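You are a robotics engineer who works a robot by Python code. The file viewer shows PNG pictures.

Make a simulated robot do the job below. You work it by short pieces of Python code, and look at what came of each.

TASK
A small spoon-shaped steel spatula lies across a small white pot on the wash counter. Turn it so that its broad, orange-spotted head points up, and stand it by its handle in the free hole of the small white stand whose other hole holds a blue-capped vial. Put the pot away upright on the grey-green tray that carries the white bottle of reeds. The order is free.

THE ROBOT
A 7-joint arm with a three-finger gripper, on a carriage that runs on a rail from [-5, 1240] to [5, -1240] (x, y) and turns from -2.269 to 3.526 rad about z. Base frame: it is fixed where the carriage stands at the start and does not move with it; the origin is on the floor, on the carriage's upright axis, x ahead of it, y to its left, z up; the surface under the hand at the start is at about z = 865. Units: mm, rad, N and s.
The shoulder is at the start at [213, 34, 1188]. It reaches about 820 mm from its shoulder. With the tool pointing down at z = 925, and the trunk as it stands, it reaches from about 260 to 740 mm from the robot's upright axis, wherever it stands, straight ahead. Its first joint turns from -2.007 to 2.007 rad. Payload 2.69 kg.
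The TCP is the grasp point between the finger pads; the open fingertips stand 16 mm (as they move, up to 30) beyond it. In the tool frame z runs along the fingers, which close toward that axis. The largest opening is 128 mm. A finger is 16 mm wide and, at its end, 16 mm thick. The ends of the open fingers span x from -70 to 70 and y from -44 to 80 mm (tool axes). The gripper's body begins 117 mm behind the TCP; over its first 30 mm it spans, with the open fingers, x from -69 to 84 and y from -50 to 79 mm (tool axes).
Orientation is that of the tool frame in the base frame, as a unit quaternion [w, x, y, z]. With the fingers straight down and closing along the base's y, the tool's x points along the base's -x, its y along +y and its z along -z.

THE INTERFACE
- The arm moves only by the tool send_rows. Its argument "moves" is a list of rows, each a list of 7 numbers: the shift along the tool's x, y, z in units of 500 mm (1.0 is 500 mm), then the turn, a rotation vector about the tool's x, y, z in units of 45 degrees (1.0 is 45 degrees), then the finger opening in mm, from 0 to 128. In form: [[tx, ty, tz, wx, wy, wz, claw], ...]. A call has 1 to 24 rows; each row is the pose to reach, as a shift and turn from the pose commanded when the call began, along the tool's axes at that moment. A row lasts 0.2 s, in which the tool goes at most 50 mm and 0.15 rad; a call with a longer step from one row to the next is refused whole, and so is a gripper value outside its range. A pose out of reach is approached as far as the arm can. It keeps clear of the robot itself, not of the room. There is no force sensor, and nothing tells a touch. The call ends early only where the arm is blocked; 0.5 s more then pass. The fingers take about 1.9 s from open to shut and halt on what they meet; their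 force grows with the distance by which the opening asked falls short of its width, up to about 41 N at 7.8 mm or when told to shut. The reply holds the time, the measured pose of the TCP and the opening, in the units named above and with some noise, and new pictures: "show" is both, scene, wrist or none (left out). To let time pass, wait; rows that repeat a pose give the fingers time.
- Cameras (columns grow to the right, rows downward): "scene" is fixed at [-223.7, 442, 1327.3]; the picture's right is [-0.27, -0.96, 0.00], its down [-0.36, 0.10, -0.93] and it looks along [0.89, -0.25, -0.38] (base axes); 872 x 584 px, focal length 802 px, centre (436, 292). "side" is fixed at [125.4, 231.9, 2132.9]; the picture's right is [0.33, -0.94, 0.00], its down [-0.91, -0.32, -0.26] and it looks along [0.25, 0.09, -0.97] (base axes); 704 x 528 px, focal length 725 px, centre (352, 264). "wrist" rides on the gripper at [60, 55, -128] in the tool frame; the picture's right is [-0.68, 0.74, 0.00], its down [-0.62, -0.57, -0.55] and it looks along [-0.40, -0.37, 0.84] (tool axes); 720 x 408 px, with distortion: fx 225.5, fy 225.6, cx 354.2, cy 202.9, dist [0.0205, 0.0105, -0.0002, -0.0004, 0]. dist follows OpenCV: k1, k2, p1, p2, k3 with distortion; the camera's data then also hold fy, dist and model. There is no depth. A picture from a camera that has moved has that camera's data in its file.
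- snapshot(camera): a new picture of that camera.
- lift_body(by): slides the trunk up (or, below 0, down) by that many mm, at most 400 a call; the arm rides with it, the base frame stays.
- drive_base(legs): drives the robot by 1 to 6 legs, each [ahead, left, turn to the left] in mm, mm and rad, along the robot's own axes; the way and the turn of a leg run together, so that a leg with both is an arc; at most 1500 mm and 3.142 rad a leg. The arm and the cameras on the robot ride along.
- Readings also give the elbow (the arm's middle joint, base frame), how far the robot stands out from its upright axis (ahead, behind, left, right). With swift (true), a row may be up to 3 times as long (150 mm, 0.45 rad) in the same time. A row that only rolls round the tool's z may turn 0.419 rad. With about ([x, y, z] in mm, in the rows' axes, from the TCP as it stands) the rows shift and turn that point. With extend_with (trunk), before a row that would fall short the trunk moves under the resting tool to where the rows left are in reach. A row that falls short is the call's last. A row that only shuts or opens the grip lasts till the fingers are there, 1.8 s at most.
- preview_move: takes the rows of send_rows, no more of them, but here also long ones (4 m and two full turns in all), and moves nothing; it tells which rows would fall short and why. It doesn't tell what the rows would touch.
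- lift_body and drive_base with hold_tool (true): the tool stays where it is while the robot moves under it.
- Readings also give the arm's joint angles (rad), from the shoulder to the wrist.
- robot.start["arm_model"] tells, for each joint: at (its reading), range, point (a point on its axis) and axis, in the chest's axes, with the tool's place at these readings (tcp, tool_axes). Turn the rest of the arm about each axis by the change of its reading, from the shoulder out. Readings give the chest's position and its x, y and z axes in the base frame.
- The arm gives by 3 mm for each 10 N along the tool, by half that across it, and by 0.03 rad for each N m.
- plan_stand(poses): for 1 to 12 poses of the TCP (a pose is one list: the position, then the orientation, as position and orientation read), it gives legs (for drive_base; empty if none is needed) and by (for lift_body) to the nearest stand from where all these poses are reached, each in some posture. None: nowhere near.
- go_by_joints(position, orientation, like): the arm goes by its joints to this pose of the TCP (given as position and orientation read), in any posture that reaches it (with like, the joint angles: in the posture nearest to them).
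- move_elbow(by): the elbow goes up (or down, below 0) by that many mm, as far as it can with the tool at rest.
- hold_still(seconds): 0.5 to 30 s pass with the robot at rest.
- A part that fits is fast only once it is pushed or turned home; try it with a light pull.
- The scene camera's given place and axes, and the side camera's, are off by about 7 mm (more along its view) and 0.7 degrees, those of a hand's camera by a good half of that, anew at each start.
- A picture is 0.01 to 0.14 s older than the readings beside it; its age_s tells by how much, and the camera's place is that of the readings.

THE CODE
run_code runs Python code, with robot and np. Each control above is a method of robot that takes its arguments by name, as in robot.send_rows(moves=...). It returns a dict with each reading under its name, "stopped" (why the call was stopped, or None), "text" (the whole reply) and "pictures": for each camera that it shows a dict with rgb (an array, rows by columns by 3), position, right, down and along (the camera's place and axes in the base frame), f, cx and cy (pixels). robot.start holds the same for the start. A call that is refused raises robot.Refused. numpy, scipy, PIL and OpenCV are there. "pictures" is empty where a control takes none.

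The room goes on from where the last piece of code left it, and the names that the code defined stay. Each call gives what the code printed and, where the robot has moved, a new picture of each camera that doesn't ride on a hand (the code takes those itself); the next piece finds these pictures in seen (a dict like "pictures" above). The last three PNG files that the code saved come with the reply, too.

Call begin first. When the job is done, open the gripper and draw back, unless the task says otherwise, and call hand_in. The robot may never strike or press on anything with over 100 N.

Request:
begin()

```text
The code runs in /workdir/runs/start0.
time: 0.0
position: [428.1, 244.9, 1152.7]
orientation: [0.001, 0.001, 1.0, 0.001]
gripper_width: 128.0
joint angles: [-0.222, -0.555, 0.127, 1.831, -0.396, 1.398, 0.377]
elbow: [262.1, 83.5, 1488.3]
trunk travel left (down, up): [-825.0, 165.0]
robot x, y, heading: [1.6, -4.3, -0.004]
stands out: [508.0, 219.0, 1450.0, 1450.0]
chest position: [-0.3, -0.6, 1207.0]
chest axes: [[1.0, 0.0, 0.0], [0.0, 1.0, 0.0], [0.0, 0.0, 1.0]]
at 0 s; pictures: scene, side
```

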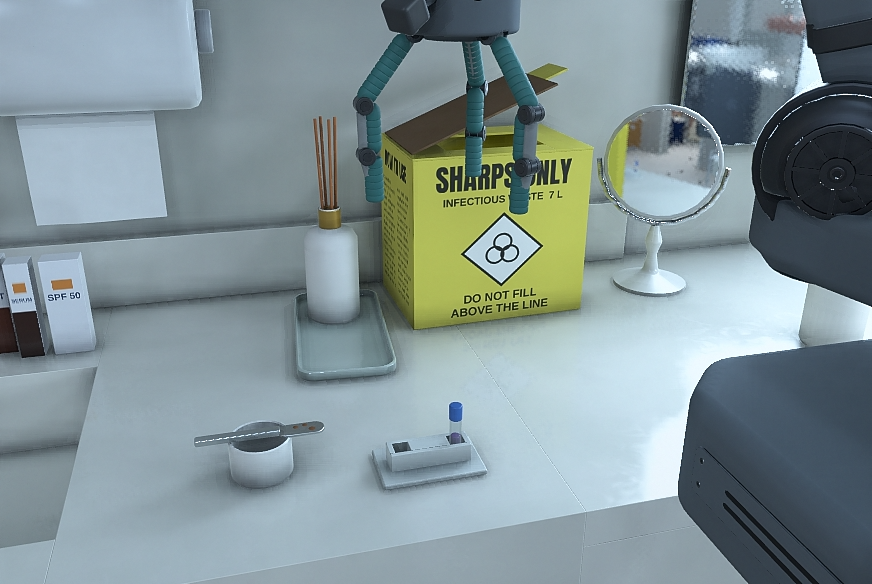

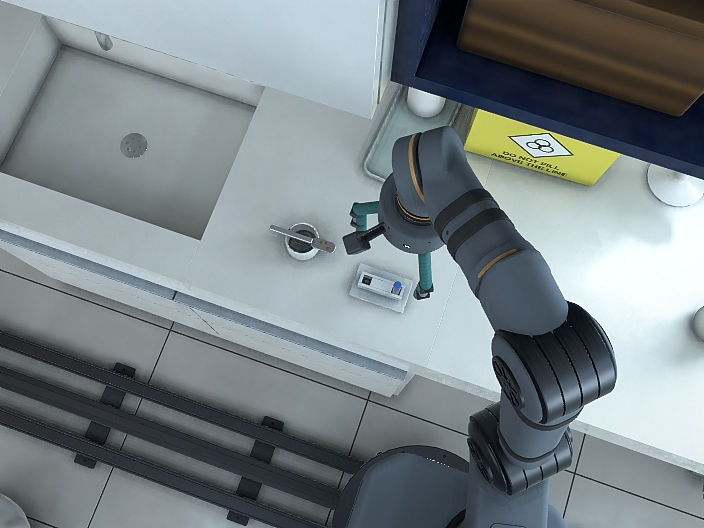

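```python
import numpy as np, cv2, json
from PIL import Image
s=robot.start
for k,v in s.items():
    if k!='pictures': print(k, v)
for k,v in s['pictures'].items():
    print(k,{a:b for a,b in v.items() if a!='rgb'})
r=robot.snapshot(camera='wrist')
print(r['text'])
w=r['pictures']['wrist']
print({a:b for a,b in w.items() if a!='rgb'})
Image.fromarray(w['rgb']).resize((1440,816),Image.LANCZOS).save('w.png')
sc=s['pictures']['scene']['rgb']
Image.fromarray(sc[370:520,170:520]).resize((1400,600),Image.LANCZOS).save('sc.png')
sd=s['pictures']['side']['rgb']
Image.fromarray(sd[190:330,250:450]).resize((1200,840),Image.LANCZOS).save('sd.png')
```

```text
stopped None
text time: 0.0
position: [428.1, 244.9, 1152.7]
orientation: [0.001, 0.001, 1.0, 0.001]
gripper_width: 128.0
joint angles: [-0.222, -0.555, 0.127, 1.831, -0.396, 1.398, 0.377]
elbow: [262.1, 83.5, 1488.3]
trunk travel left (down, up): [-825.0, 165.0]
robot x, y, heading: [1.6, -4.3, -0.004]
stands out: [508.0, 219.0, 1450.0, 1450.0]
chest position: [-0.3, -0.6, 1207.0]
chest axes: [[1.0, 0.0, 0.0], [0.0, 1.0, 0.0], [0.0, 0.0, 1.0]]
time 0.0
position [428.1, 244.9, 1152.7]
orientation [0.001, 0.001, 1.0, 0.001]
gripper_width 128.0
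joint angles [-0.222, -0.555, 0.127, 1.831, -0.396, 1.398, 0.377]
elbow [262.1, 83.5, 1488.3]
trunk travel left (down, up) [-825.0, 165.0]
robot x, y, heading [1.6, -4.3, -0.004]
stands out [508.0, 219.0, 1450.0, 1450.0]
chest position [-0.3, -0.6, 1207.0]
chest axes [[1.0, 0.0, 0.0], [0.0, 1.0, 0.0], [0.0, 0.0, 1.0]]
arm_model {'at': [-0.22078, -0.55432, 0.12793, 1.83085, -0.39636, 1.39749, 0.37786], 'range': [[-1.95477, 1.95477], [-2.35619, 2.35619], [-0.31416, 2.70526], [0.03491, 2.56563], [-2.86234, 2.86234], [-2.86234, 2.86234], [-3.00197, 3.00197]], 'point': [[60.0, 0.0, -100.0], [213.2, 34.4, -20.0], [213.2, 34.4, 0.0], [264.3, 84.4, 280.4], [323.1, 142.0, 284.6], [427.9, 244.7, 224.7], [427.9, 244.8, 154.7]], 'axis': [[0.0, 0.0, -1.0], [0.0, 0.0, -1.0], [-0.6998, 0.7144, 0.0], [-0.6998, 0.7144, 0.0], [0.6612, 0.6477, -0.3784], [-0.3186, 0.8061, -0.4987], [-0.0002, 0.0018, -1.0]], 'slides': [False, False, False, False, False, False, False], 'tcp': [427.8, 245.2, -55.3], 'tool_axes': [[-1.0, 0.0012, 0.0002], [0.0012, 1.0, 0.0018], [-0.0002, 0.0018, -1.0]]}
scene {'position': array([-223.7,  442. , 1327.3]), 'right': array([-0.2655, -0.9641,  0.    ]), 'down': array([-0.3645,  0.1004, -0.9258]), 'along': array([ 0.8926, -0.2458, -0.3781]), 'f': 802.3, 'cx': 436.0, 'cy': 292.0, 'age_s': 0.032}
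wrist {'position': array([ 368.7,  299.7, 1279.5]), 'right': array([0.6775, 0.7356, 0.001 ]), 'down': array([ 0.6155, -0.5677,  0.5467]), 'along': array([ 0.4027, -0.3698, -0.8373]), 'f': 225.5, 'cx': 354.2, 'cy': 202.9, 'fy': 225.6, 'dist': array([ 0.0205,  0.0105, -0.0002, -0.0004,  0.    ]), 'model': 'radial', 'age_s': 0.046}
side {'position': array([ 125.4,  231.9, 2132.9]), 'right': array([ 0.3347, -0.9423,  0.    ]), 'down': array([-0.9099, -0.3231, -0.2603]), 'along': array([ 0.2452,  0.0871, -0.9655]), 'f': 725.3, 'cx': 352.0, 'cy': 264.0, 'age_s': 0.032}
taken
{'position': array([ 368.7,  299.7, 1279.5]), 'right': array([0.6775, 0.7356, 0.001 ]), 'down': array([ 0.6155, -0.5677,  0.5467]), 'along': array([ 0.4027, -0.3698, -0.8373]), 'f': 225.5, 'cx': 354.2, 'cy': 202.9, 'fy': 225.6, 'dist': array([ 0.0205,  0.0105, -0.0002, -0.0004,  0.    ]), 'model': 'radial', 'age_s': 0.046}
at 0 s; pictures: w.png, sc.png, sd.png
```

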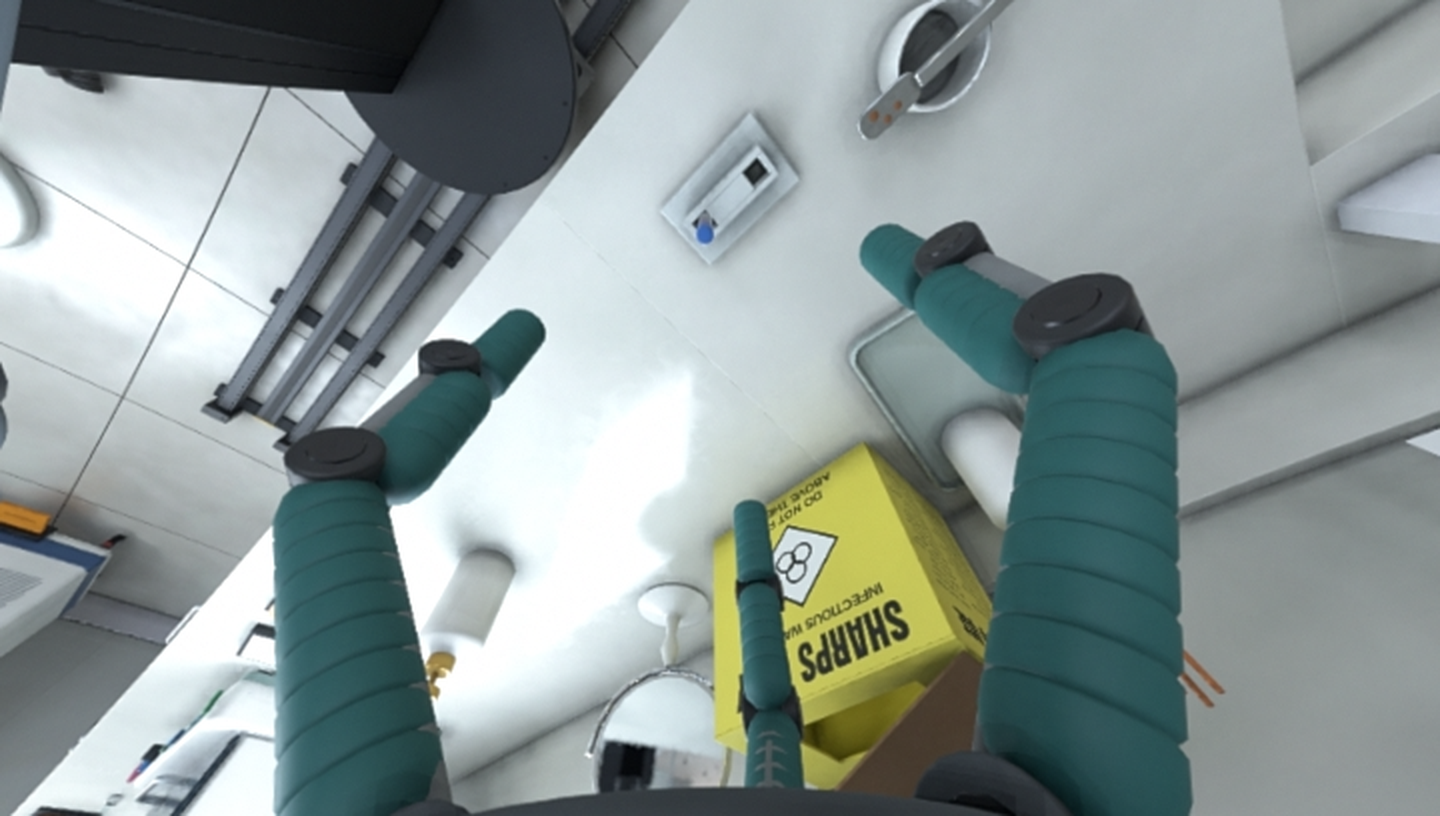

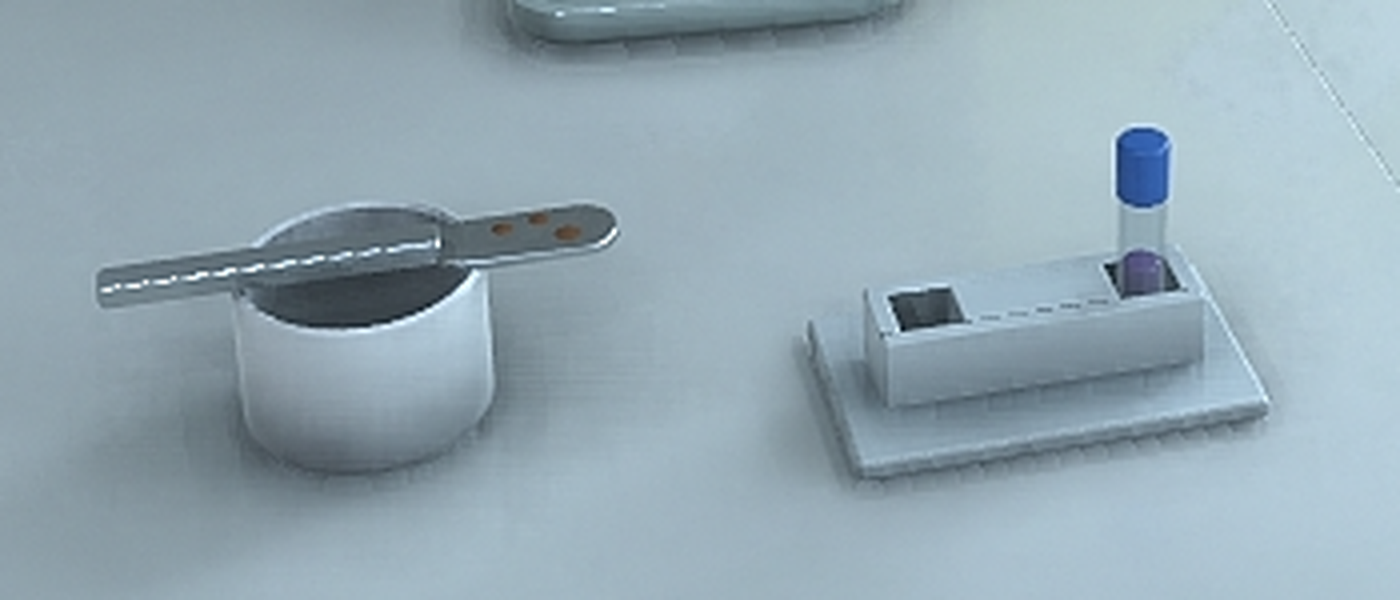

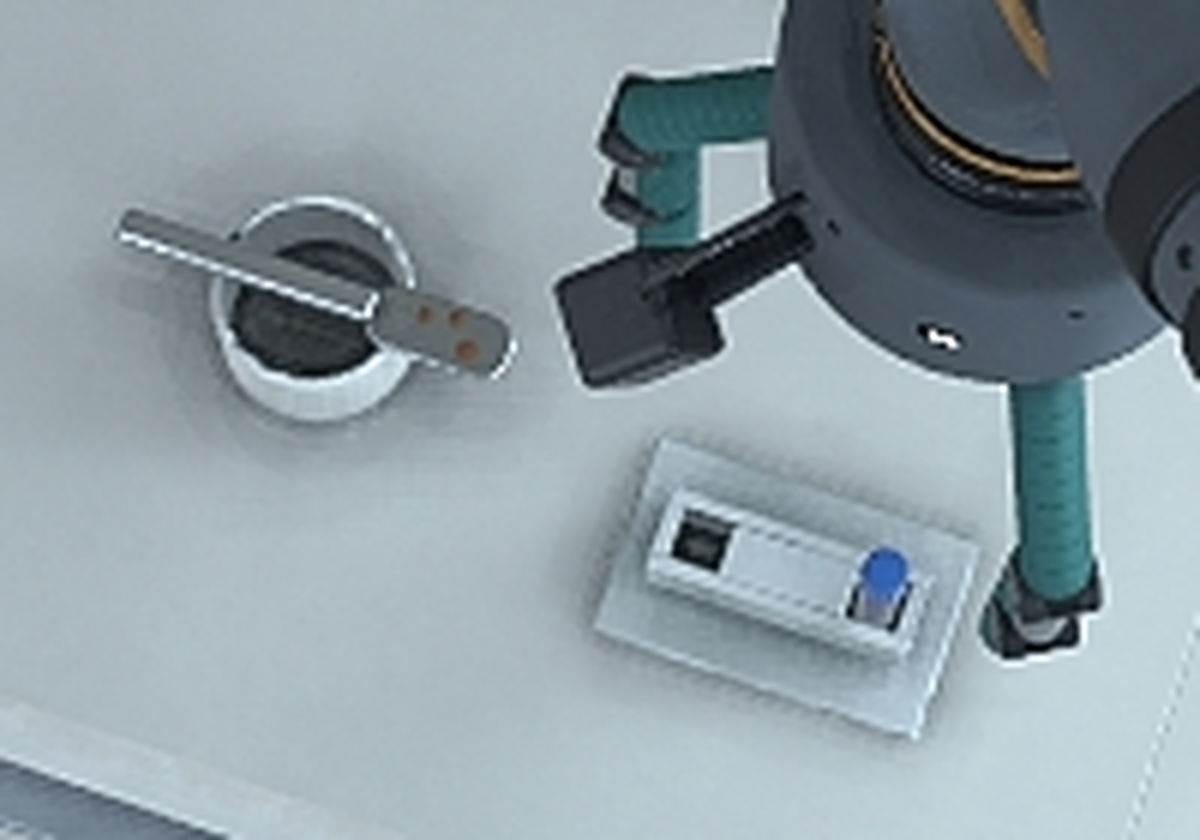

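```python
from scipy.spatial.transform import Rotation as Rot
def ray(c,u,v):
    if 'dist' in c:
        K=np.array([[c['f'],0,c['cx']],[0,c['fy'],c['cy']],[0,0,1]])
        p=cv2.undistortPoints(np.array([[[u,v]]],float),K,np.array(c['dist']))[0,0]
        x,y=p
    else:
        x=(u-c['cx'])/c['f'];y=(v-c['cy'])/c['f']
    d=np.array(c['right'])*x+np.array(c['down'])*y+np.array(c['along'])
    return np.array(c['position'],float),d/np.linalg.norm(d)
def proj(c,P):
    P=np.atleast_2d(np.array(P,float))-c['position']
    X=np.stack([P@c['right'],P@c['down'],P@c['along']],1)
    if 'dist' in c:
        K=np.array([[c['f'],0,c['cx']],[0,c['fy'],c['cy']],[0,0,1]])
        return cv2.projectPoints(X,np.zeros(3),np.zeros(3),K,np.array(c['dist']))[0][:,0]
    return np.stack([X[:,0]/X[:,2]*c['f']+c['cx'],X[:,1]/X[:,2]*c['f']+c['cy']],1)
def tri(obs):
    A=np.zeros((3,3));b=np.zeros(3);R=[]
    for c,u,v in obs:
        o,d=ray(c,u,v);M=np.eye(3)-np.outer(d,d);A+=M;b+=M@o;R.append((o,M))
    P=np.linalg.solve(A,b)
    return P,[round(float(np.linalg.norm(M@(P-o))),1) for o,M in R]
def onz(c,u,v,z):
    o,d=ray(c,u,v);return o+d*(z-o[2])/d[2]
SC=s['pictures']['scene'];SD=s['pictures']['side'];W0=w
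f1=lambda x,y:(170+(x+.5)/4-.5,370+(y+.5)/4-.5)
f2=lambda x,y:(250+(x+.5)/6-.5,190+(y+.5)/6-.5)
f3=lambda x,y:((x+.5)/2-.5,(y+.5)/2-.5)
pts={'spot_tip':((568,233),(467,350),(873,117)),
'spot2':((539,218),(458,318),(887,122)),
'spot3':((502,229),(425,314),(898,105)),
'handle_end':((101,283),(124,225),None),
'head_tip':((619,226),(513,357),(864,136)),
'hole':((925,307),(704,540),(755,171)),
'cap':((1143,138),(886,569),(705,234)),
'base_nl':((860,468),(595,626),(752,112)),
'base_nr':((1268,403),(916,736),(661,209)),
'base_fl':((810,320),(663,438),(799,178)),
}
np.set_printoptions(precision=1,suppress=True)
for k,(a,b,c) in pts.items():
    o=[(SC,*f1(*a)),(SD,*f2(*b))]
    print(k,tri(o),end=' ')
    if c: print(tri(o+[(W0,*f3(*c))]),tri([o[0],(W0,*f3(*c))]))
    else: print()
```

```text
spot_tip (array([445.6, 386.3, 918.4]), [5.3, 5.3]) (array([447.6, 383.6, 915.6]), [2.6, 8.3, 5.8]) (array([448.4, 379.4, 914.4]), [1.5, 1.5])
spot2 (array([453.8, 392.2, 918.6]), [5.3, 5.3]) (array([456.3, 389.3, 915.3]), [2.5, 8.5, 6.1]) (array([457.5, 385.1, 914.1]), [1.7, 1.7])
spot3 (array([451.8, 401.5, 918.3]), [5.5, 5.5]) (array([453.5, 398.9, 915.5]), [2.9, 8.4, 5.6]) (array([453.9, 394.7, 914.8]), [1.4, 1.4])
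handle_end (array([447.6, 493.4, 921.3]), [5.2, 5.2]) 
head_tip (array([448.6, 373.5, 916.4]), [5.1, 5.1]) (array([451.8, 371.7, 913.5]), [3.5, 7.2, 4.1]) (array([453.8, 368.1, 911.7]), [0.1, 0.1])
hole (array([419.1, 304.7, 900.1]), [4.6, 4.6]) (array([420.1, 302.8, 899.2]), [3.1, 6.3, 3.5]) (array([420.8, 299.5, 897.5]), [0.1, 0.1])
cap (array([418.8, 250.9, 938.5]), [4.9, 4.9]) (array([420.5, 249.6, 937.6]), [4.2, 5.9, 2.6]) (array([422.1, 245.9, 935. ]), [1.1, 1.1])
base_nl (array([388.7, 327.6, 879.5]), [4.7, 4.7]) (array([391. , 325.6, 877. ]), [3.1, 6.6, 3.8]) (array([392.4, 322.2, 875.1]), [0.0, 0.0])
base_nr (array([388.6, 228. , 879.2]), [4.7, 4.7]) (array([390.8, 226.7, 877.6]), [4.2, 5.7, 2.4]) (array([392.3, 223. , 874.8]), [1.3, 1.3])
base_fl (array([449.1, 327.5, 881.4]), [4.8, 4.8]) (array([450.2, 325.5, 880.3]), [3.0, 6.6, 3.8]) (array([451. , 322.1, 878.6]), [0.3, 0.3])
at 0 s; pictures: none, as the robot has not moved
```

```python
def q2R(q): return Rot.from_quat([q[1],q[2],q[3],q[0]]).as_matrix()
def R2q(R):
    q=Rot.from_matrix(R).as_quat(); return [float(q[3]),float(q[0]),float(q[1]),float(q[2])]
class St: pass
st=St(); st.p=np.array(s['position'],float); st.R=q2R(s['orientation']); st.g=128.; st.last=s
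def sync(r):
    st.p=np.array(r['position'],float); st.R=q2R(r['orientation']); st.last=r
def mkrows(p,R,g=None,step=30,astep=0.12,p0=None,R0=None):
    p0=st.p if p0 is None else p0; R0=st.R if R0 is None else R0
    dp=R0.T@(np.array(p,float)-p0); rv=Rot.from_matrix(R0.T@R).as_rotvec()
    n=max(1,int(np.ceil(max(np.linalg.norm(dp)/step,np.linalg.norm(rv)/astep))))
    return dp,rv,n
def goto(p=None,R=None,g=None,step=25,astep=0.1,show=None,quiet=False,hold=0):
    p=st.p.copy() if p is None else np.array(p,float); R=st.R.copy() if R is None else R
    g=st.g if g is None else g
    while True:
        dp,rv,n=mkrows(p,R,step=step,astep=astep)
        m=min(n,24-hold)
        rows=[[*(dp*i/n/500),*(rv*i/n/(np.pi/4)),g] for i in range(1,m+1)]
        if m==n: rows+= [rows[-1]]*hold
        rows=[[float(x) for x in row] for row in rows]
        kw={'show':show} if (show and m==n) else {}
        r=robot.send_rows(moves=rows,**kw)
        st.p=st.p+st.R@(dp*m/n); st.R=st.R@Rot.from_rotvec(rv*m/n).as_matrix(); st.g=g; st.last=r
        e=np.array(r['position'])-st.p; ea=Rot.from_matrix(q2R(r['orientation'])@st.R.T).as_rotvec()
        if r['stopped'] or np.linalg.norm(e)>6 or np.linalg.norm(ea)>0.05:
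            print('!!',r['stopped'],e,ea*1000); print(r['text']); sync(r); return r
        if m==n: break
    if not quiet: print('t',r['time'],'pos',r['position'],'err',e,'mrad',ea*1000,'w',r['gripper_width'],'q',r['joint angles'])
    return r
def grip(g,show=None):
    return goto(g=g,show=show)
def snap(c):
    return robot.snapshot(camera=c)['pictures'][c]
def crop(c,box,k,name=None):
    im=Image.fromarray(c['rgb']).crop(box).resize((int((box[2]-box[0])*k),int((box[3]-box[1])*k)),Image.BICUBIC)
    if name: im.save(name)
    return im
def hcat(ims,name):
    W=sum(i.width for i in ims);H=max(i.height for i in ims);o=Image.new('RGB',(W,H));x=0
    for i in ims:o.paste(i,(x,0));x+=i.width
    o.save(name);return o
def vcat(ims,name):
    W=max(i.width for i in ims);H=sum(i.height for i in ims);o=Image.new('RGB',(W,H));y=0
    for i in ims:o.paste(i,(0,y));y+=i.height
    o.save(name);return o
RD=np.diag([-1.,1,-1])
G={}
ims=[];wi=[]
for g in [128,60,22,0]:
    r=goto(p=[428,245,1100],R=RD,g=g,hold=8 if g==128 else 0)
    G[g]=(snap('scene'),snap('wrist'),r)
    ims.append(crop(G[g][0],(340,60,570,310),2)); wi.append(crop(G[g][1],(0,0,720,408),1))
hcat(ims,'a.png'); vcat([hcat(wi[:2],'b.png'),hcat(wi[2:],'b.png')],'b.png')
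```

```text
t 2.4 pos [427.9, 245.6, 1101.2] err [-0.1  0.6  1.2] mrad [ 2. -2. -2.] w 128.0 q [-0.211, -0.567, 0.19, 1.977, -0.309, 1.141, 0.469]
t 3.6 pos [427.9, 245.6, 1101.2] err [-0.1  0.6  1.2] mrad [ 2. -2. -2.] w 59.8 q [-0.211, -0.567, 0.19, 1.977, -0.309, 1.141, 0.468]
t 4.5 pos [427.9, 245.6, 1101.2] err [-0.1  0.6  1.2] mrad [ 2. -2. -2.] w 21.9 q [-0.211, -0.567, 0.19, 1.977, -0.309, 1.141, 0.468]
t 5.2 pos [427.9, 245.6, 1101.2] err [-0.1  0.6  1.2] mrad [ 2. -2. -2.] w 2.1 q [-0.211, -0.567, 0.19, 1.977, -0.309, 1.141, 0.469]
at 5 s; pictures: scene, side, a.png, b.png
```

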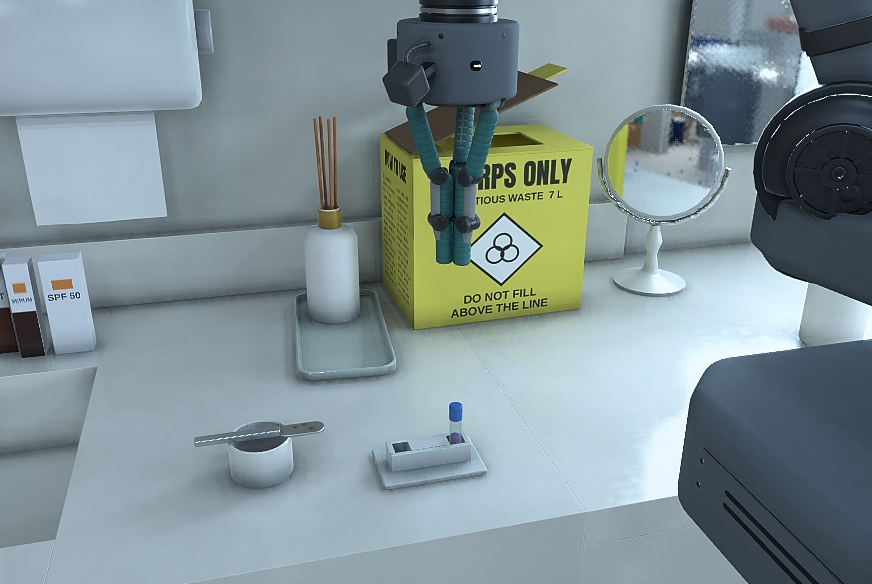

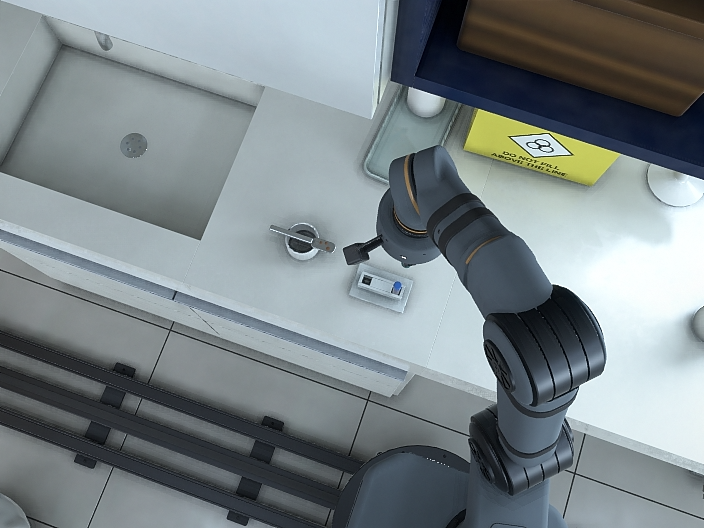

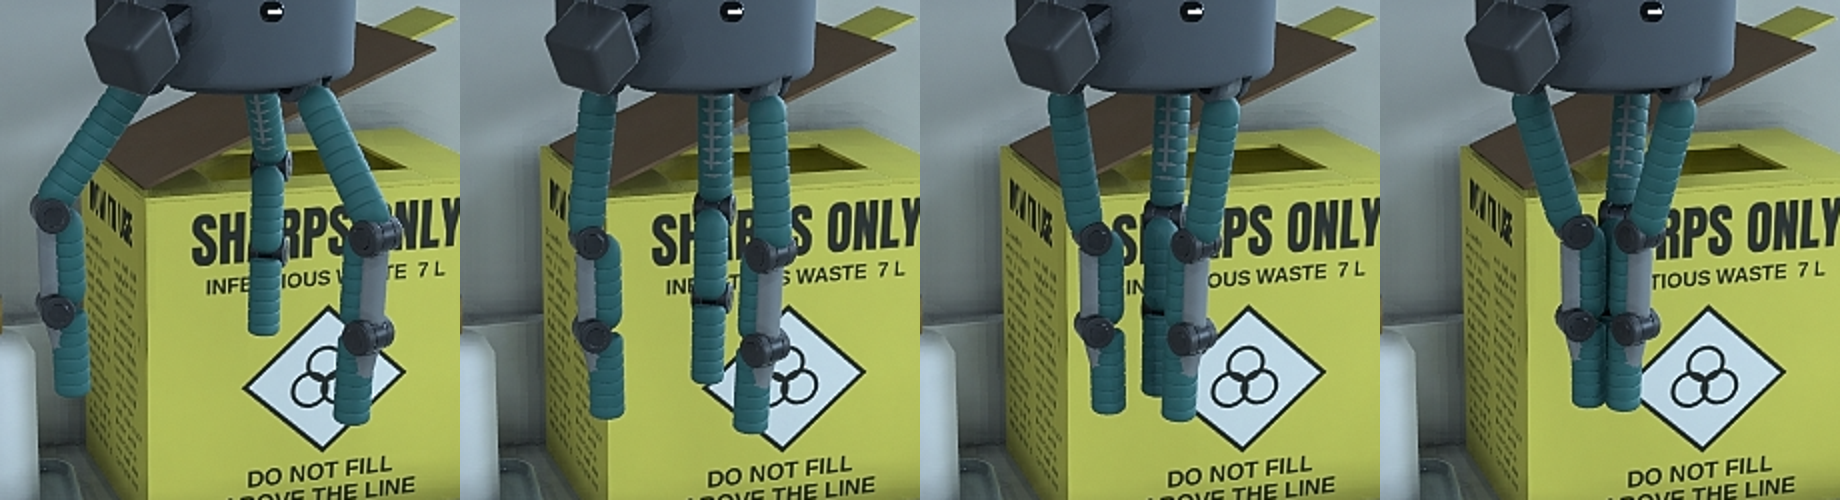

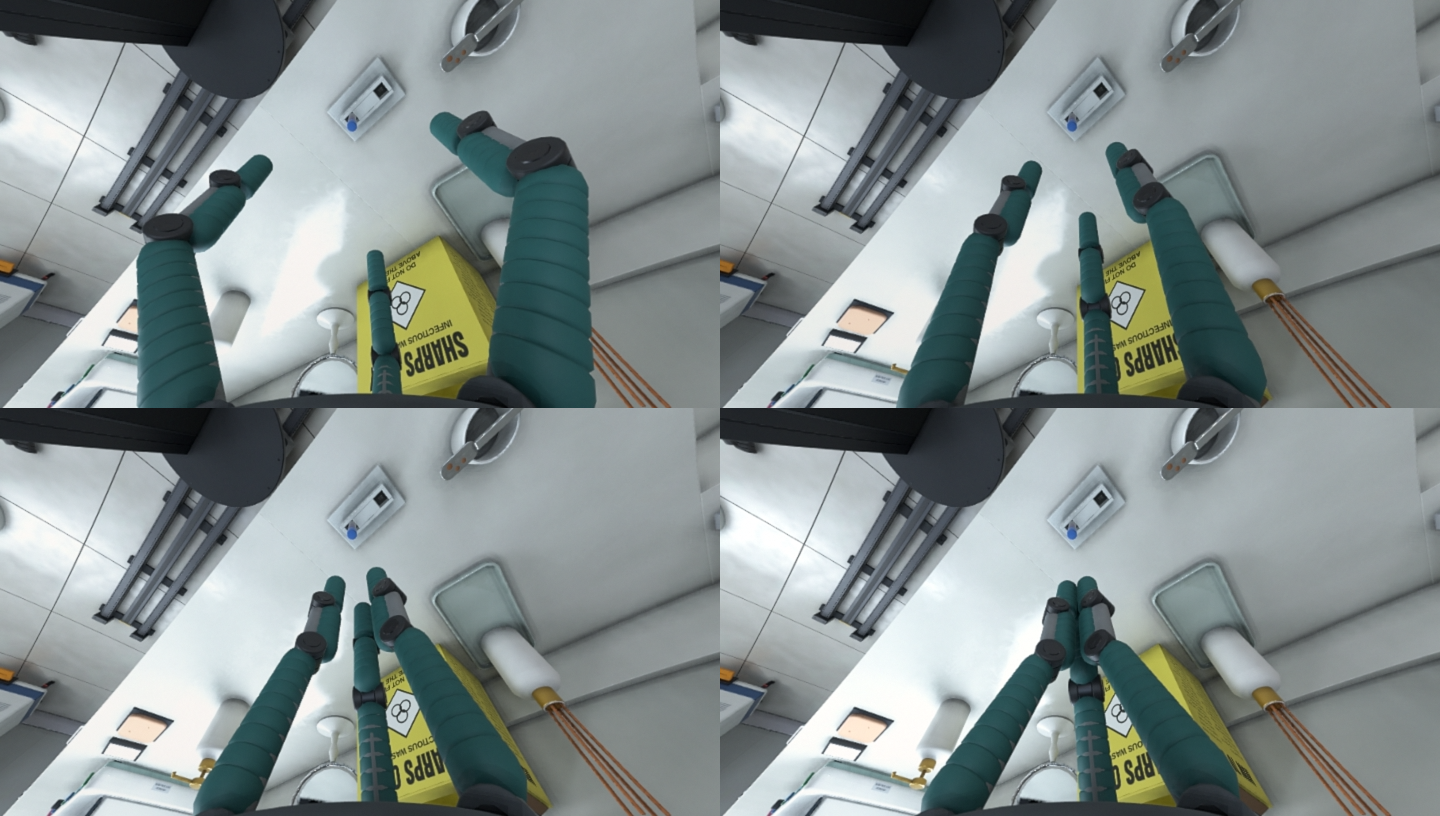

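```python
def Rz(a): return Rot.from_euler('z',a,degrees=True).as_matrix()
def Rx(a): return Rot.from_euler('x',a,degrees=True).as_matrix()
def Ry(a): return Rot.from_euler('y',a,degrees=True).as_matrix()
V=[]
def view(p,R,g=None):
    r=goto(p,R,g,hold=1)
    a=robot.snapshot(camera='wrist')
    V.append(dict(w=a['pictures']['wrist'],sc=snap('scene'),sd=snap('side'),p=np.array(r['position']),R=q2R(r['orientation']),g=r['gripper_width']))
    return V[-1]
view([440,330,1000],RD,0)
view([470,400,975],RD)
view([430,385,985],Rz(60)@RD)
view([400,380,985],Rz(120)@RD)
vcat([hcat([crop(v['w'],(0,0,720,408),1) for v in V[i:i+2]],'b.png') for i in (0,2)],'b.png')
```

```text
t 7.0 pos [438.6, 329.9, 999.2] err [-1.4 -0.1 -0.8] mrad [ 4. -2. -2.] w 2.1 q [-0.332, -0.548, 0.559, 1.871, -0.215, 0.827, 0.663]
t 8.4 pos [469.1, 400.1, 975.6] err [-0.9  0.1  0.6] mrad [ 4. -2. -2.] w 2.1 q [-0.445, -0.447, 0.791, 1.51, -0.258, 0.979, 0.632]
t 11.0 pos [428.6, 386.2, 985.8] err [-1.4  1.2  0.8] mrad [1.7 1.  1.8] w 2.1 q [-0.349, -0.632, 0.691, 1.67, -0.237, 0.908, -0.309]
t 13.6 pos [399.4, 380.6, 985.1] err [-0.6  0.6  0.1] mrad [-2.5  3.7 -0. ] w 2.1 q [-0.283, -0.775, 0.66, 1.744, -0.223, 0.864, -1.265]
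at 14 s; pictures: scene, side, b.png
```

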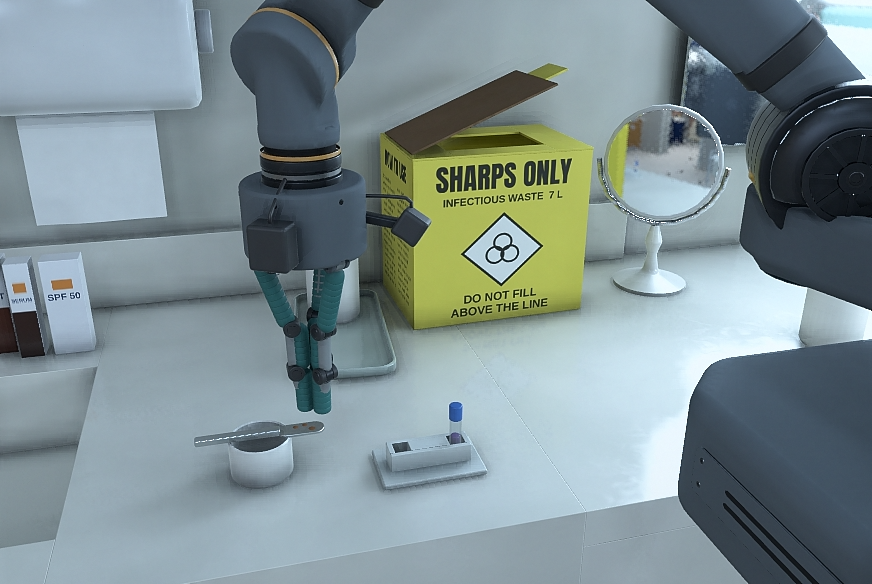

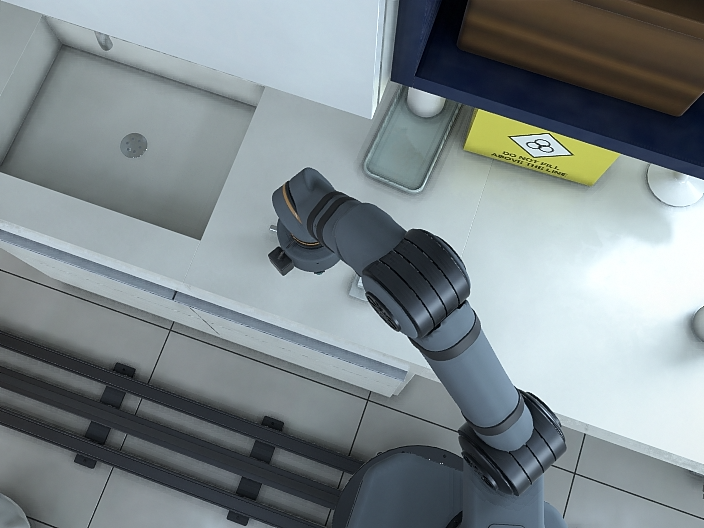

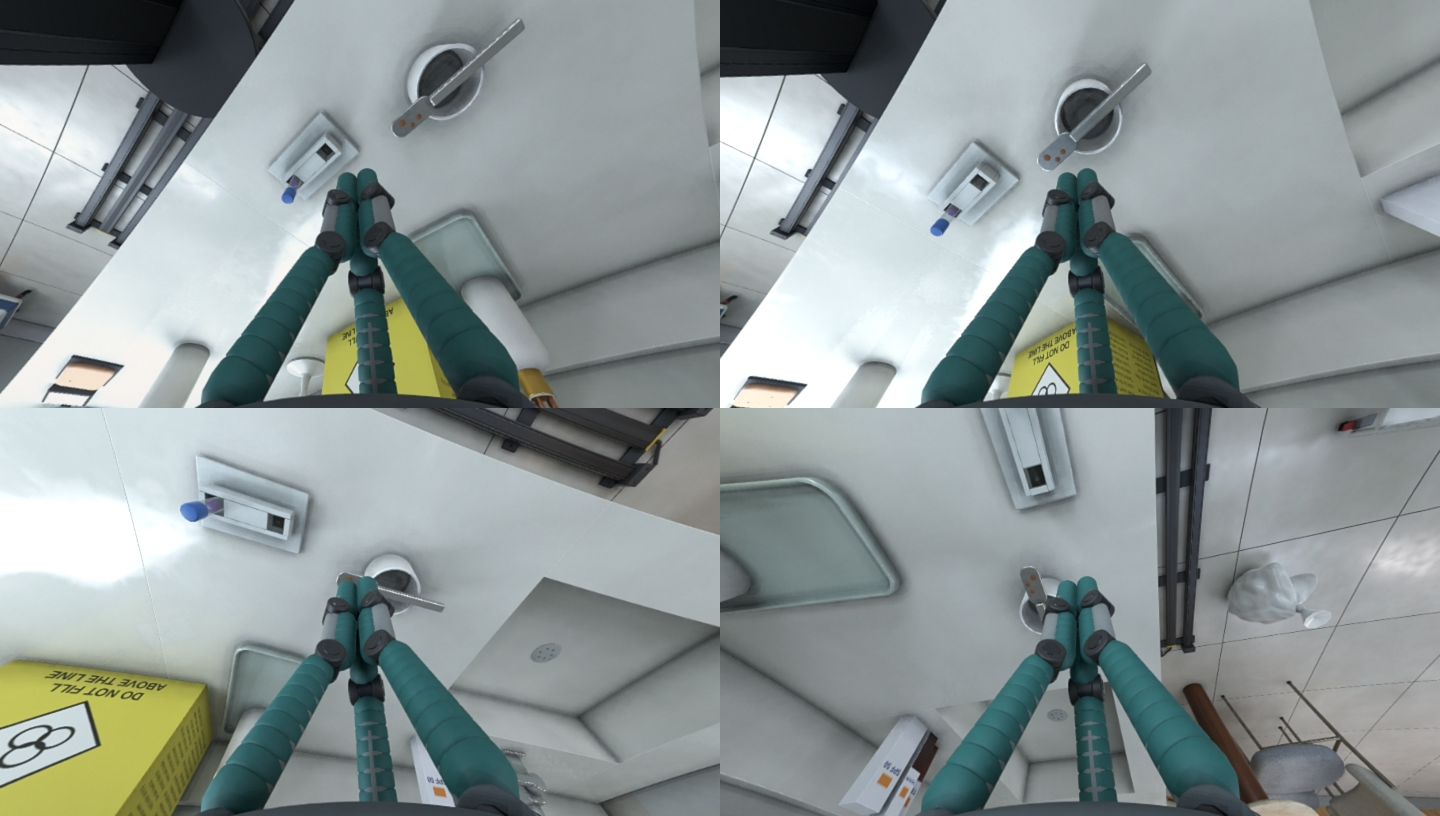

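```python
view([420,460,965],Rz(120)@RD)
view([490,450,960],Rz(60)@RD)
view([480,345,980],Rz(30)@RD)
view([450,370,975],Rz(-50)@RD)
view([400,380,975],Rz(-100)@RD)
view([420,260,990],Rz(-50)@RD)
vcat([hcat([crop(v['w'],(0,0,720,408),1) for v in V[i:i+2]],'b.png') for i in (4,6,8)],'b.png')
```

```text
t 15.0 pos [418.2, 458.9, 965.3] err [-1.8 -1.1  0.3] mrad [-0.7  2.7 -2.8] w 2.1 q [-0.454, -0.607, 0.885, 1.363, -0.278, 1.047, -1.314]
t 17.6 pos [490.2, 448.7, 958.8] err [ 0.2 -1.3 -1.2] mrad [-2.   3.5  2.8] w 2.1 q [-0.522, -0.379, 0.991, 1.152, -0.319, 1.176, -0.471]
t 19.5 pos [478.4, 346.4, 979.2] err [-1.6  1.4 -0.8] mrad [-7.7 -2.1 -1.6] w 2.1 q [-0.354, -0.469, 0.705, 1.674, -0.241, 0.894, 0.07]
t 22.7 pos [448.3, 371.8, 975.7] err [-1.7  1.8  0.7] mrad [1.6 8.1 1.7] w 2.1 q [-0.534, -0.314, 0.681, 1.752, -0.208, 0.827, 1.496]
t 25.2 pos [398.5, 381.7, 974.3] err [-1.5  1.7 -0.7] mrad [-1.5 -1.3  0.4] w 2.1 q [-0.698, -0.213, 0.6, 1.923, -0.185, 0.716, 2.47]
t 27.5 pos [419.2, 260.2, 988.9] err [-0.8  0.2 -1.1] mrad [-4.5 -0.1  5.3] w 2.1 q [-0.398, -0.353, 0.421, 2.21, -0.155, 0.597, 1.471]
at 28 s; pictures: scene, side, b.png
```

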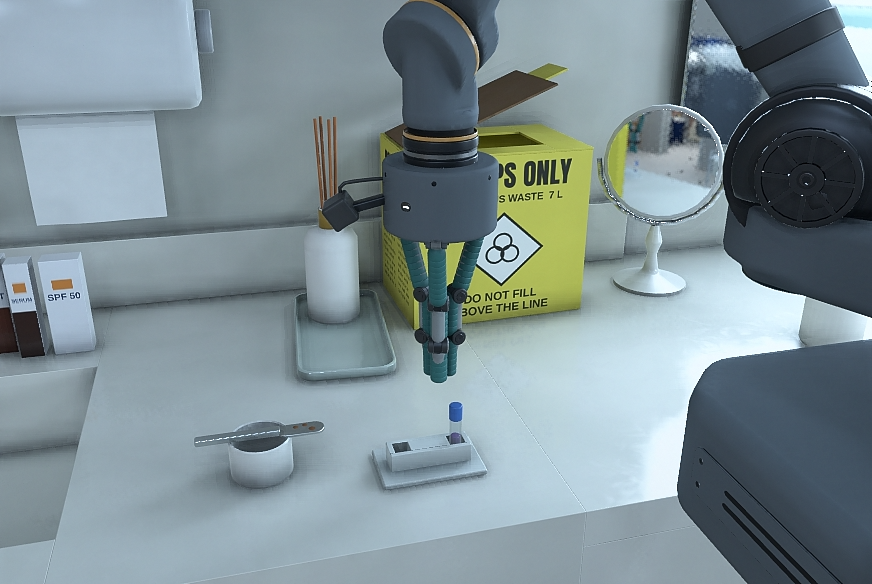

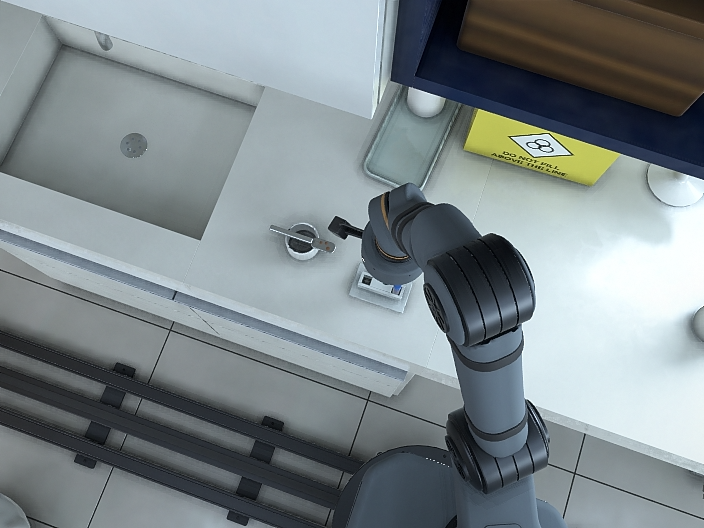

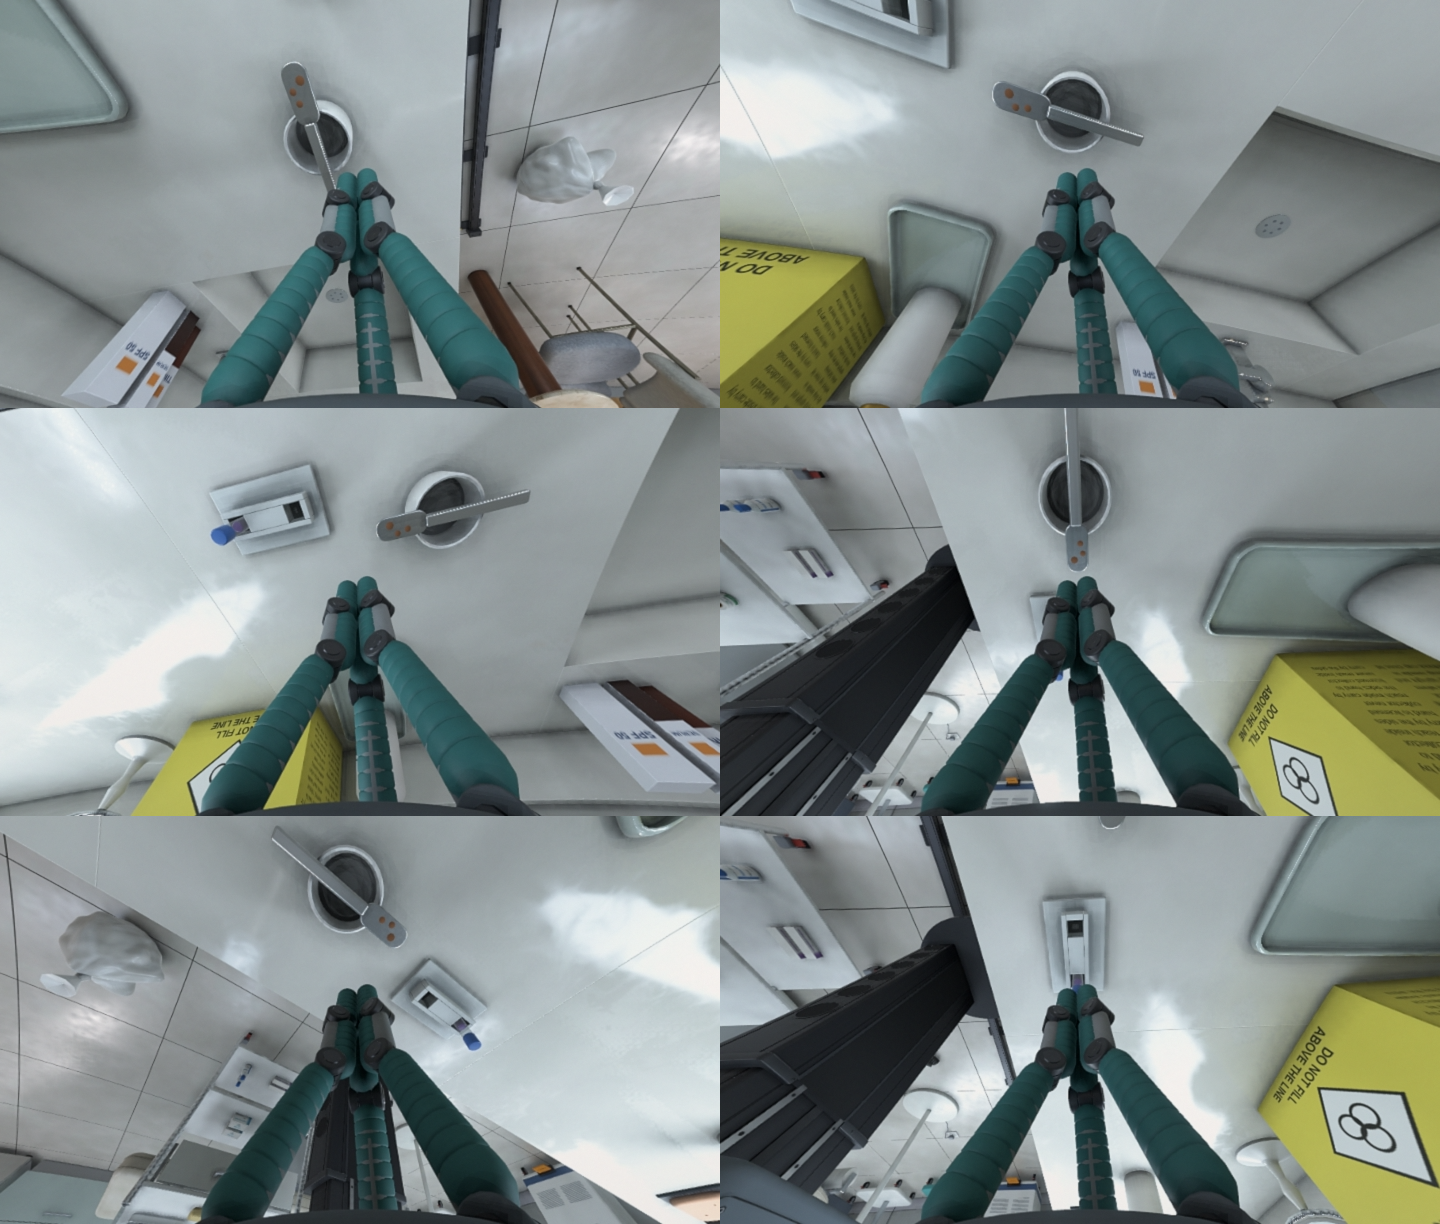

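```python
from scipy.optimize import least_squares
from scipy import ndimage as ndi
V.append(dict(w=W0,sc=SC,sd=SD,p=np.array(s['position']),R=q2R(s['orientation']),g=128))
V.append(dict(w=G[0][1],sc=G[0][0],sd=SD,p=np.array(G[0][2]['position']),R=q2R(G[0][2]['orientation']),g=2.1))
def spots(c):
    im=c['rgb'].astype(float); o=im[...,0]-im[...,2]
    ctr=proj(c,[453,388,914])[0]
    m=np.zeros(o.shape,bool); x,y=int(ctr[0]),int(ctr[1]); m[max(0,y-28):y+28,max(0,x-28):x+28]=True
    bg=np.median(o[m]) if m.any() else 0
    o=o-bg
    L,n=ndi.label((o>22)&m); out=[]
    for i in range(1,n+1):
        mm=ndi.binary_dilation(L==i); wv=np.clip(o-10,0,None)*mm
        if (L==i).sum()<3: continue
        cy,cx=ndi.center_of_mass(wv); out.append((cx,cy,(L==i).sum()))
    return out
P0=np.array([[448.4,379.4,914.4],[457.5,385.1,914.1],[453.9,394.7,914.8]])
import itertools
SP={}
for i,v in enumerate(V):
    sp=spots(v['w']); pr=proj(v['w'],P0)
    if len(sp)==3:
        a=np.array(sp)[:,:2]
        best=min(itertools.permutations(range(3)),key=lambda p:np.sum(((a[list(p)]-a.mean(0))-(pr-pr.mean(0)))**2))
        SP[i]=a[list(best)]; print(i,(SP[i]-pr).ravel())
    else: print(i,sp)
    c=v['w']; Rc=np.stack([c['right'],c['down'],c['along']],1)
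    print('   ',v['R'].T@(c['position']-v['p']))
print(spots(SC),spots(SD))
sift=cv2.SIFT_create(contrastThreshold=0.02)
fm=cv2.dilate(((V[0]['w']['rgb'][...,1].astype(int)-V[0]['w']['rgb'][...,0]>18)).astype(np.uint8),np.ones((25,25)))
fm[385:]=1
KP=[]
for v in V:
    g=cv2.cvtColor(v['w']['rgb'],cv2.COLOR_RGB2GRAY); g2=cv2.resize(g,None,fx=2,fy=2,interpolation=cv2.INTER_CUBIC)
    k,d=sift.detectAndCompute(g2,cv2.resize((1-fm)*255,None,fx=2,fy=2))
    KP.append(((np.array([x.pt for x in k])+0.25)/2-.5,d))
M=[]
bf=cv2.BFMatcher()
for i in range(len(V)):
    for j in range(i+1,len(V)):
        n=0
        for a,b in bf.knnMatch(KP[i][1],KP[j][1],k=2):
            if a.distance<0.7*b.distance:
                u1=KP[i][0][a.queryIdx];u2=KP[j][0][a.trainIdx]
                try: P,e=tri([(V[i]['w'],*u1),(V[j]['w'],*u2)])
                except: continue
                d=(P-V[i]['w']['position'])@V[i]['w']['along']
                if d>100 and d<5000 and P[0]>300 and np.abs(proj(V[i]['w'],P)[0]-u1).max()<4: M.append((i,j,u1,u2,P));n+=1
        if n: print((i,j,n),end=' ')
print(len(M))
```

```text
0 [ 1.1 -2.4  0.2 -3.5 -0.1 -1.5]
    [  58.5   55.2 -127.4]
1 [ 5.6 -3.3  4.3 -4.3  4.9 -2.6]
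    [  58.5   54.6 -128.2]
2 [(np.float64(348.71165644171776), np.float64(169.75613496932516), np.int64(20))]
    [  59.9   53.9 -126.3]
3 [ 9.8 -0.1 11.2 -0.3  9.2 -1.3]
    [  59.8   55.3 -126.5]
4 [16.3 10.5 18.4  9.2 14.9  7. ]
    [  58.9   54.4 -125.2]
5 [16.2  3.8 15.6  0.9 13.5  2.6]
    [  58.2   56.1 -126.6]
6 [ 4.7  0.1  4.3 -1.7  3.   0.4]
    [  57.6   54.3 -127.9]
7 [ 0.6 -2.5 -1.3 -2.1  0.6 -1.1]
    [  58.2   54.2 -126. ]
8 [-2.9  1.8 -4.4  4.  -1.8  3.1]
    [  59.2   56.2 -128.2]
9 []
    [  58.4   56.5 -128.2]
10 [-0.8  0.  -1.3 -1.  -1.5  0.7]
    [  59.3   54.9 -126.8]
11 [-0.7 -0.3 -1.2 -1.4 -1.4  0.3]
    [  59.2   55.4 -128.1]
[(np.float64(304.4395770392749), np.float64(424.5604229607251), np.int64(20)), (np.float64(295.33473980309424), np.float64(426.80168776371306), np.int64(21)), (np.float64(311.65277777777777), np.float64(427.68055555555554), np.int64(33))] [(np.float64(320.64489795918365), np.float64(242.22040816326532), np.int64(9)), (np.float64(325.8250950570342), np.float64(242.9809885931559), np.int64(9)), (np.float64(327.4358407079646), np.float64(247.98230088495575), np.int64(15))]
(0, 1, 24) (0, 2, 17) (0, 3, 8) (0, 4, 17) (0, 5, 9) (0, 6, 39) (0, 7, 6) (0, 8, 9) (0, 9, 13) (0, 10, 16) (0, 11, 31) (1, 2, 13) (1, 3, 5) (1, 5, 7) (1, 6, 23) (1, 7, 26) (1, 8, 15) (1, 9, 13) (1, 10, 5) (1, 11, 12) (2, 3, 9) (2, 4, 5) (2, 5, 53) (2, 6, 33) (2, 7, 10) (2, 8, 3) (2, 9, 2) (2, 10, 9) (2, 11, 5) (3, 4, 41) (3, 5, 7) (3, 6, 2) (3, 8, 1) (3, 10, 2) (3, 11, 3) (4, 5, 2) (4, 6, 1) (4, 7, 1) (4, 8, 2) (4, 9, 4) (4, 10, 4) (4, 11, 1) (5, 6, 12) (5, 7, 1) (5, 9, 5) (5, 10, 4) (5, 11, 4) (6, 7, 8) (6, 8, 7) (6, 9, 10) (6, 10, 18) (6, 11, 16) (7, 8, 13) (7, 9, 36) (7, 11, 3) (8, 9, 1) (8, 10, 4) (8, 11, 9) (9, 10, 5) (9, 11, 10) (10, 11, 71) 745
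at 28 s; pictures: none, as the robot has not moved
```

```python
def camR(c): 
    R=np.stack([c['right'],c['down'],c['along']],1).astype(float); u,_,vt=np.linalg.svd(R); return u@vt
def adj(c,x):
    R=camR(c); c2=dict(c); R2=R@Rot.from_rotvec(x[3:6]).as_matrix()
    c2['position']=np.array(c['position'])+R@x[:3]; c2['right'],c2['down'],c2['along']=R2.T
    return c2
Kw=np.array([[W0['f'],0,W0['cx']],[0,W0['fy'],W0['cy']],[0,0,1]])
def nrm(u): 
    p=cv2.undistortPoints(np.array(u,float).reshape(-1,1,2),Kw,np.array(W0['dist']))[:,0]; return np.c_[p,np.ones(len(p))]
MI=np.array([m[0] for m in M]);MJ=np.array([m[1] for m in M]);N1=nrm([m[2] for m in M]);N2=nrm([m[3] for m in M])
nv=len(V)
CR=np.array([camR(v['w']) for v in V]);CP=np.array([v['w']['position'] for v in V])
def poses(x,pv):
    R=CR@Rot.from_rotvec(x[3:6]).as_matrix(); P=CP+CR@x[:3]
    if pv is not None:
        R=Rot.from_rotvec(pv[:,3:]).as_matrix()@R; P=P+pv[:,:3]
    return R,P
def res(z,free):
    x=z[:6];Ps=z[6:15].reshape(3,3); pv=z[15:].reshape(nv,6) if free else None
    R,P=poses(x,pv)
    d1=np.einsum('nij,nj->ni',R[MI],N1);d2=np.einsum('nij,nj->ni',R[MJ],N2);b=P[MJ]-P[MI]
    l1=np.cross(b,d2);l2=np.cross(b,d1)
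    e=np.sum(d1*l1,1)
    a1=np.einsum('nji,nj->ni',R[MI],l1);a2=np.einsum('nji,nj->ni',R[MJ],l2)
    e=e/np.sqrt(a1[:,0]**2+a1[:,1]**2+a2[:,0]**2+a2[:,1]**2)*225
    out=[e/0.5]
    for i,u in SP.items():
        X=(Ps-P[i])@R[i]; out.append(((X[:,:2]/X[:,2:]-nrm(u)[:,:2])*225/0.2).ravel())
    out.append(x[:3]/5);out.append(x[3:]/0.01)
    if free: out.append((pv[:,:3]/0.4).ravel());out.append((pv[:,3:]/0.002).ravel())
    return np.concatenate(out)
z0=np.r_[np.zeros(6),P0.ravel()]
for free in (0,1):
    if free: z0=np.r_[o.x,np.zeros(nv*6)]
    o=least_squares(res,z0,args=(free,),loss='soft_l1',x_scale='jac')
    r_=res(o.x,free)
    print(o.x[:3],o.x[3:6]*1000,o.x[6:15].reshape(3,3)); print('epi med',np.median(abs(r_[:len(M)]))*.5,'spots rms',np.sqrt(np.mean(r_[len(M):len(M)+6*len(SP)]**2))*.2)
    cov=np.linalg.inv(o.jac.T@o.jac); print(np.sqrt(np.diag(cov))[:15]*np.r_[1,1,1,1000,1000,1000,np.ones(9)])
print(o.x[15:].reshape(nv,6)*[1,1,1,1000,1000,1000])
```

```text
[ -3.1  -1.7 -10.5] [-9.8 -1.1 -1.1] [[446.  382.  908.5]
 [454.  388.  908.6]
 [451.9 397.  908.7]]
epi med 0.6010545312795489 spots rms 0.569406354388996
[0.1 4.2 6.4 0.7 0.7 0.6 0.2 0.1 7.7 0.2 0.1 7.7 0.2 0.1 7.7]
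[-2.6 -5.8 -2.6] [-5.4 -5.1  1.1] [[446.2 381.9 898.8]
 [454.2 387.9 898.8]
 [452.1 396.9 898.9]]
epi med 0.32230353432795505 spots rms 0.09361378381224673
[0.2 3.6 5.5 1.5 1.9 2.7 0.3 0.3 6.6 0.3 0.3 6.6 0.3 0.3 6.6]
[[ 0.  -0.1 -0.1 -0.1 -0.8  1.7]
 [-0.1  0.5  0.1  1.7  1.1  1.9]
 [ 0.4  0.6  0.8 -0.   0.8  0.3]
 [-0.  -0.  -0.1  1.1  0.7  0.4]
 [ 0.4 -0.1  0.1 -0.1 -3.   1.4]
 [-0.3 -0.2 -0.3 -0.5 -1.6  1. ]
 [-0.3  0.   0.1 -1.   3.9 -0.2]
 [ 0.1  0.2 -1.  -0.1 -3.3  0.3]
 [-0.1 -0.2 -0.1 -0.6  0.9 -1. ]
 [-0.2 -0.2  0.4  0.7  1.  -5.5]
 [-0.1  0.  -0.   1.2 -2.4 -1.6]
 [ 0.4 -0.1 -0.1 -0.9  0.1 -2.5]]
at 28 s; pictures: none, as the robot has not moved
```

```python
def preview(p,R):
    dp,rv,n=mkrows(p,R,step=60,astep=0.25); n=min(n,24)
    rows=[[float(x) for x in [*(dp*i/n/500),*(rv*i/n/(np.pi/4)),st.g]] for i in range(1,n+1)]
    r=robot.preview_move(moves=rows); print(r['text']); return r
goto([440,380,1000],RD)
preview([450,400,975],Ry(-45)@RD)
print(st.last['elbow'])
```

```text
t 29.8 pos [438.6, 382.7, 1001.7] err [-1.4  2.7  1.7] mrad [-6.  2.  4.] w 2.1 q [-0.483, -0.428, 0.644, 1.693, -0.251, 0.944, 0.658]
every row is in reach
[319.2, 229.0, 1416.9]
at 30 s; pictures: scene, side
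```

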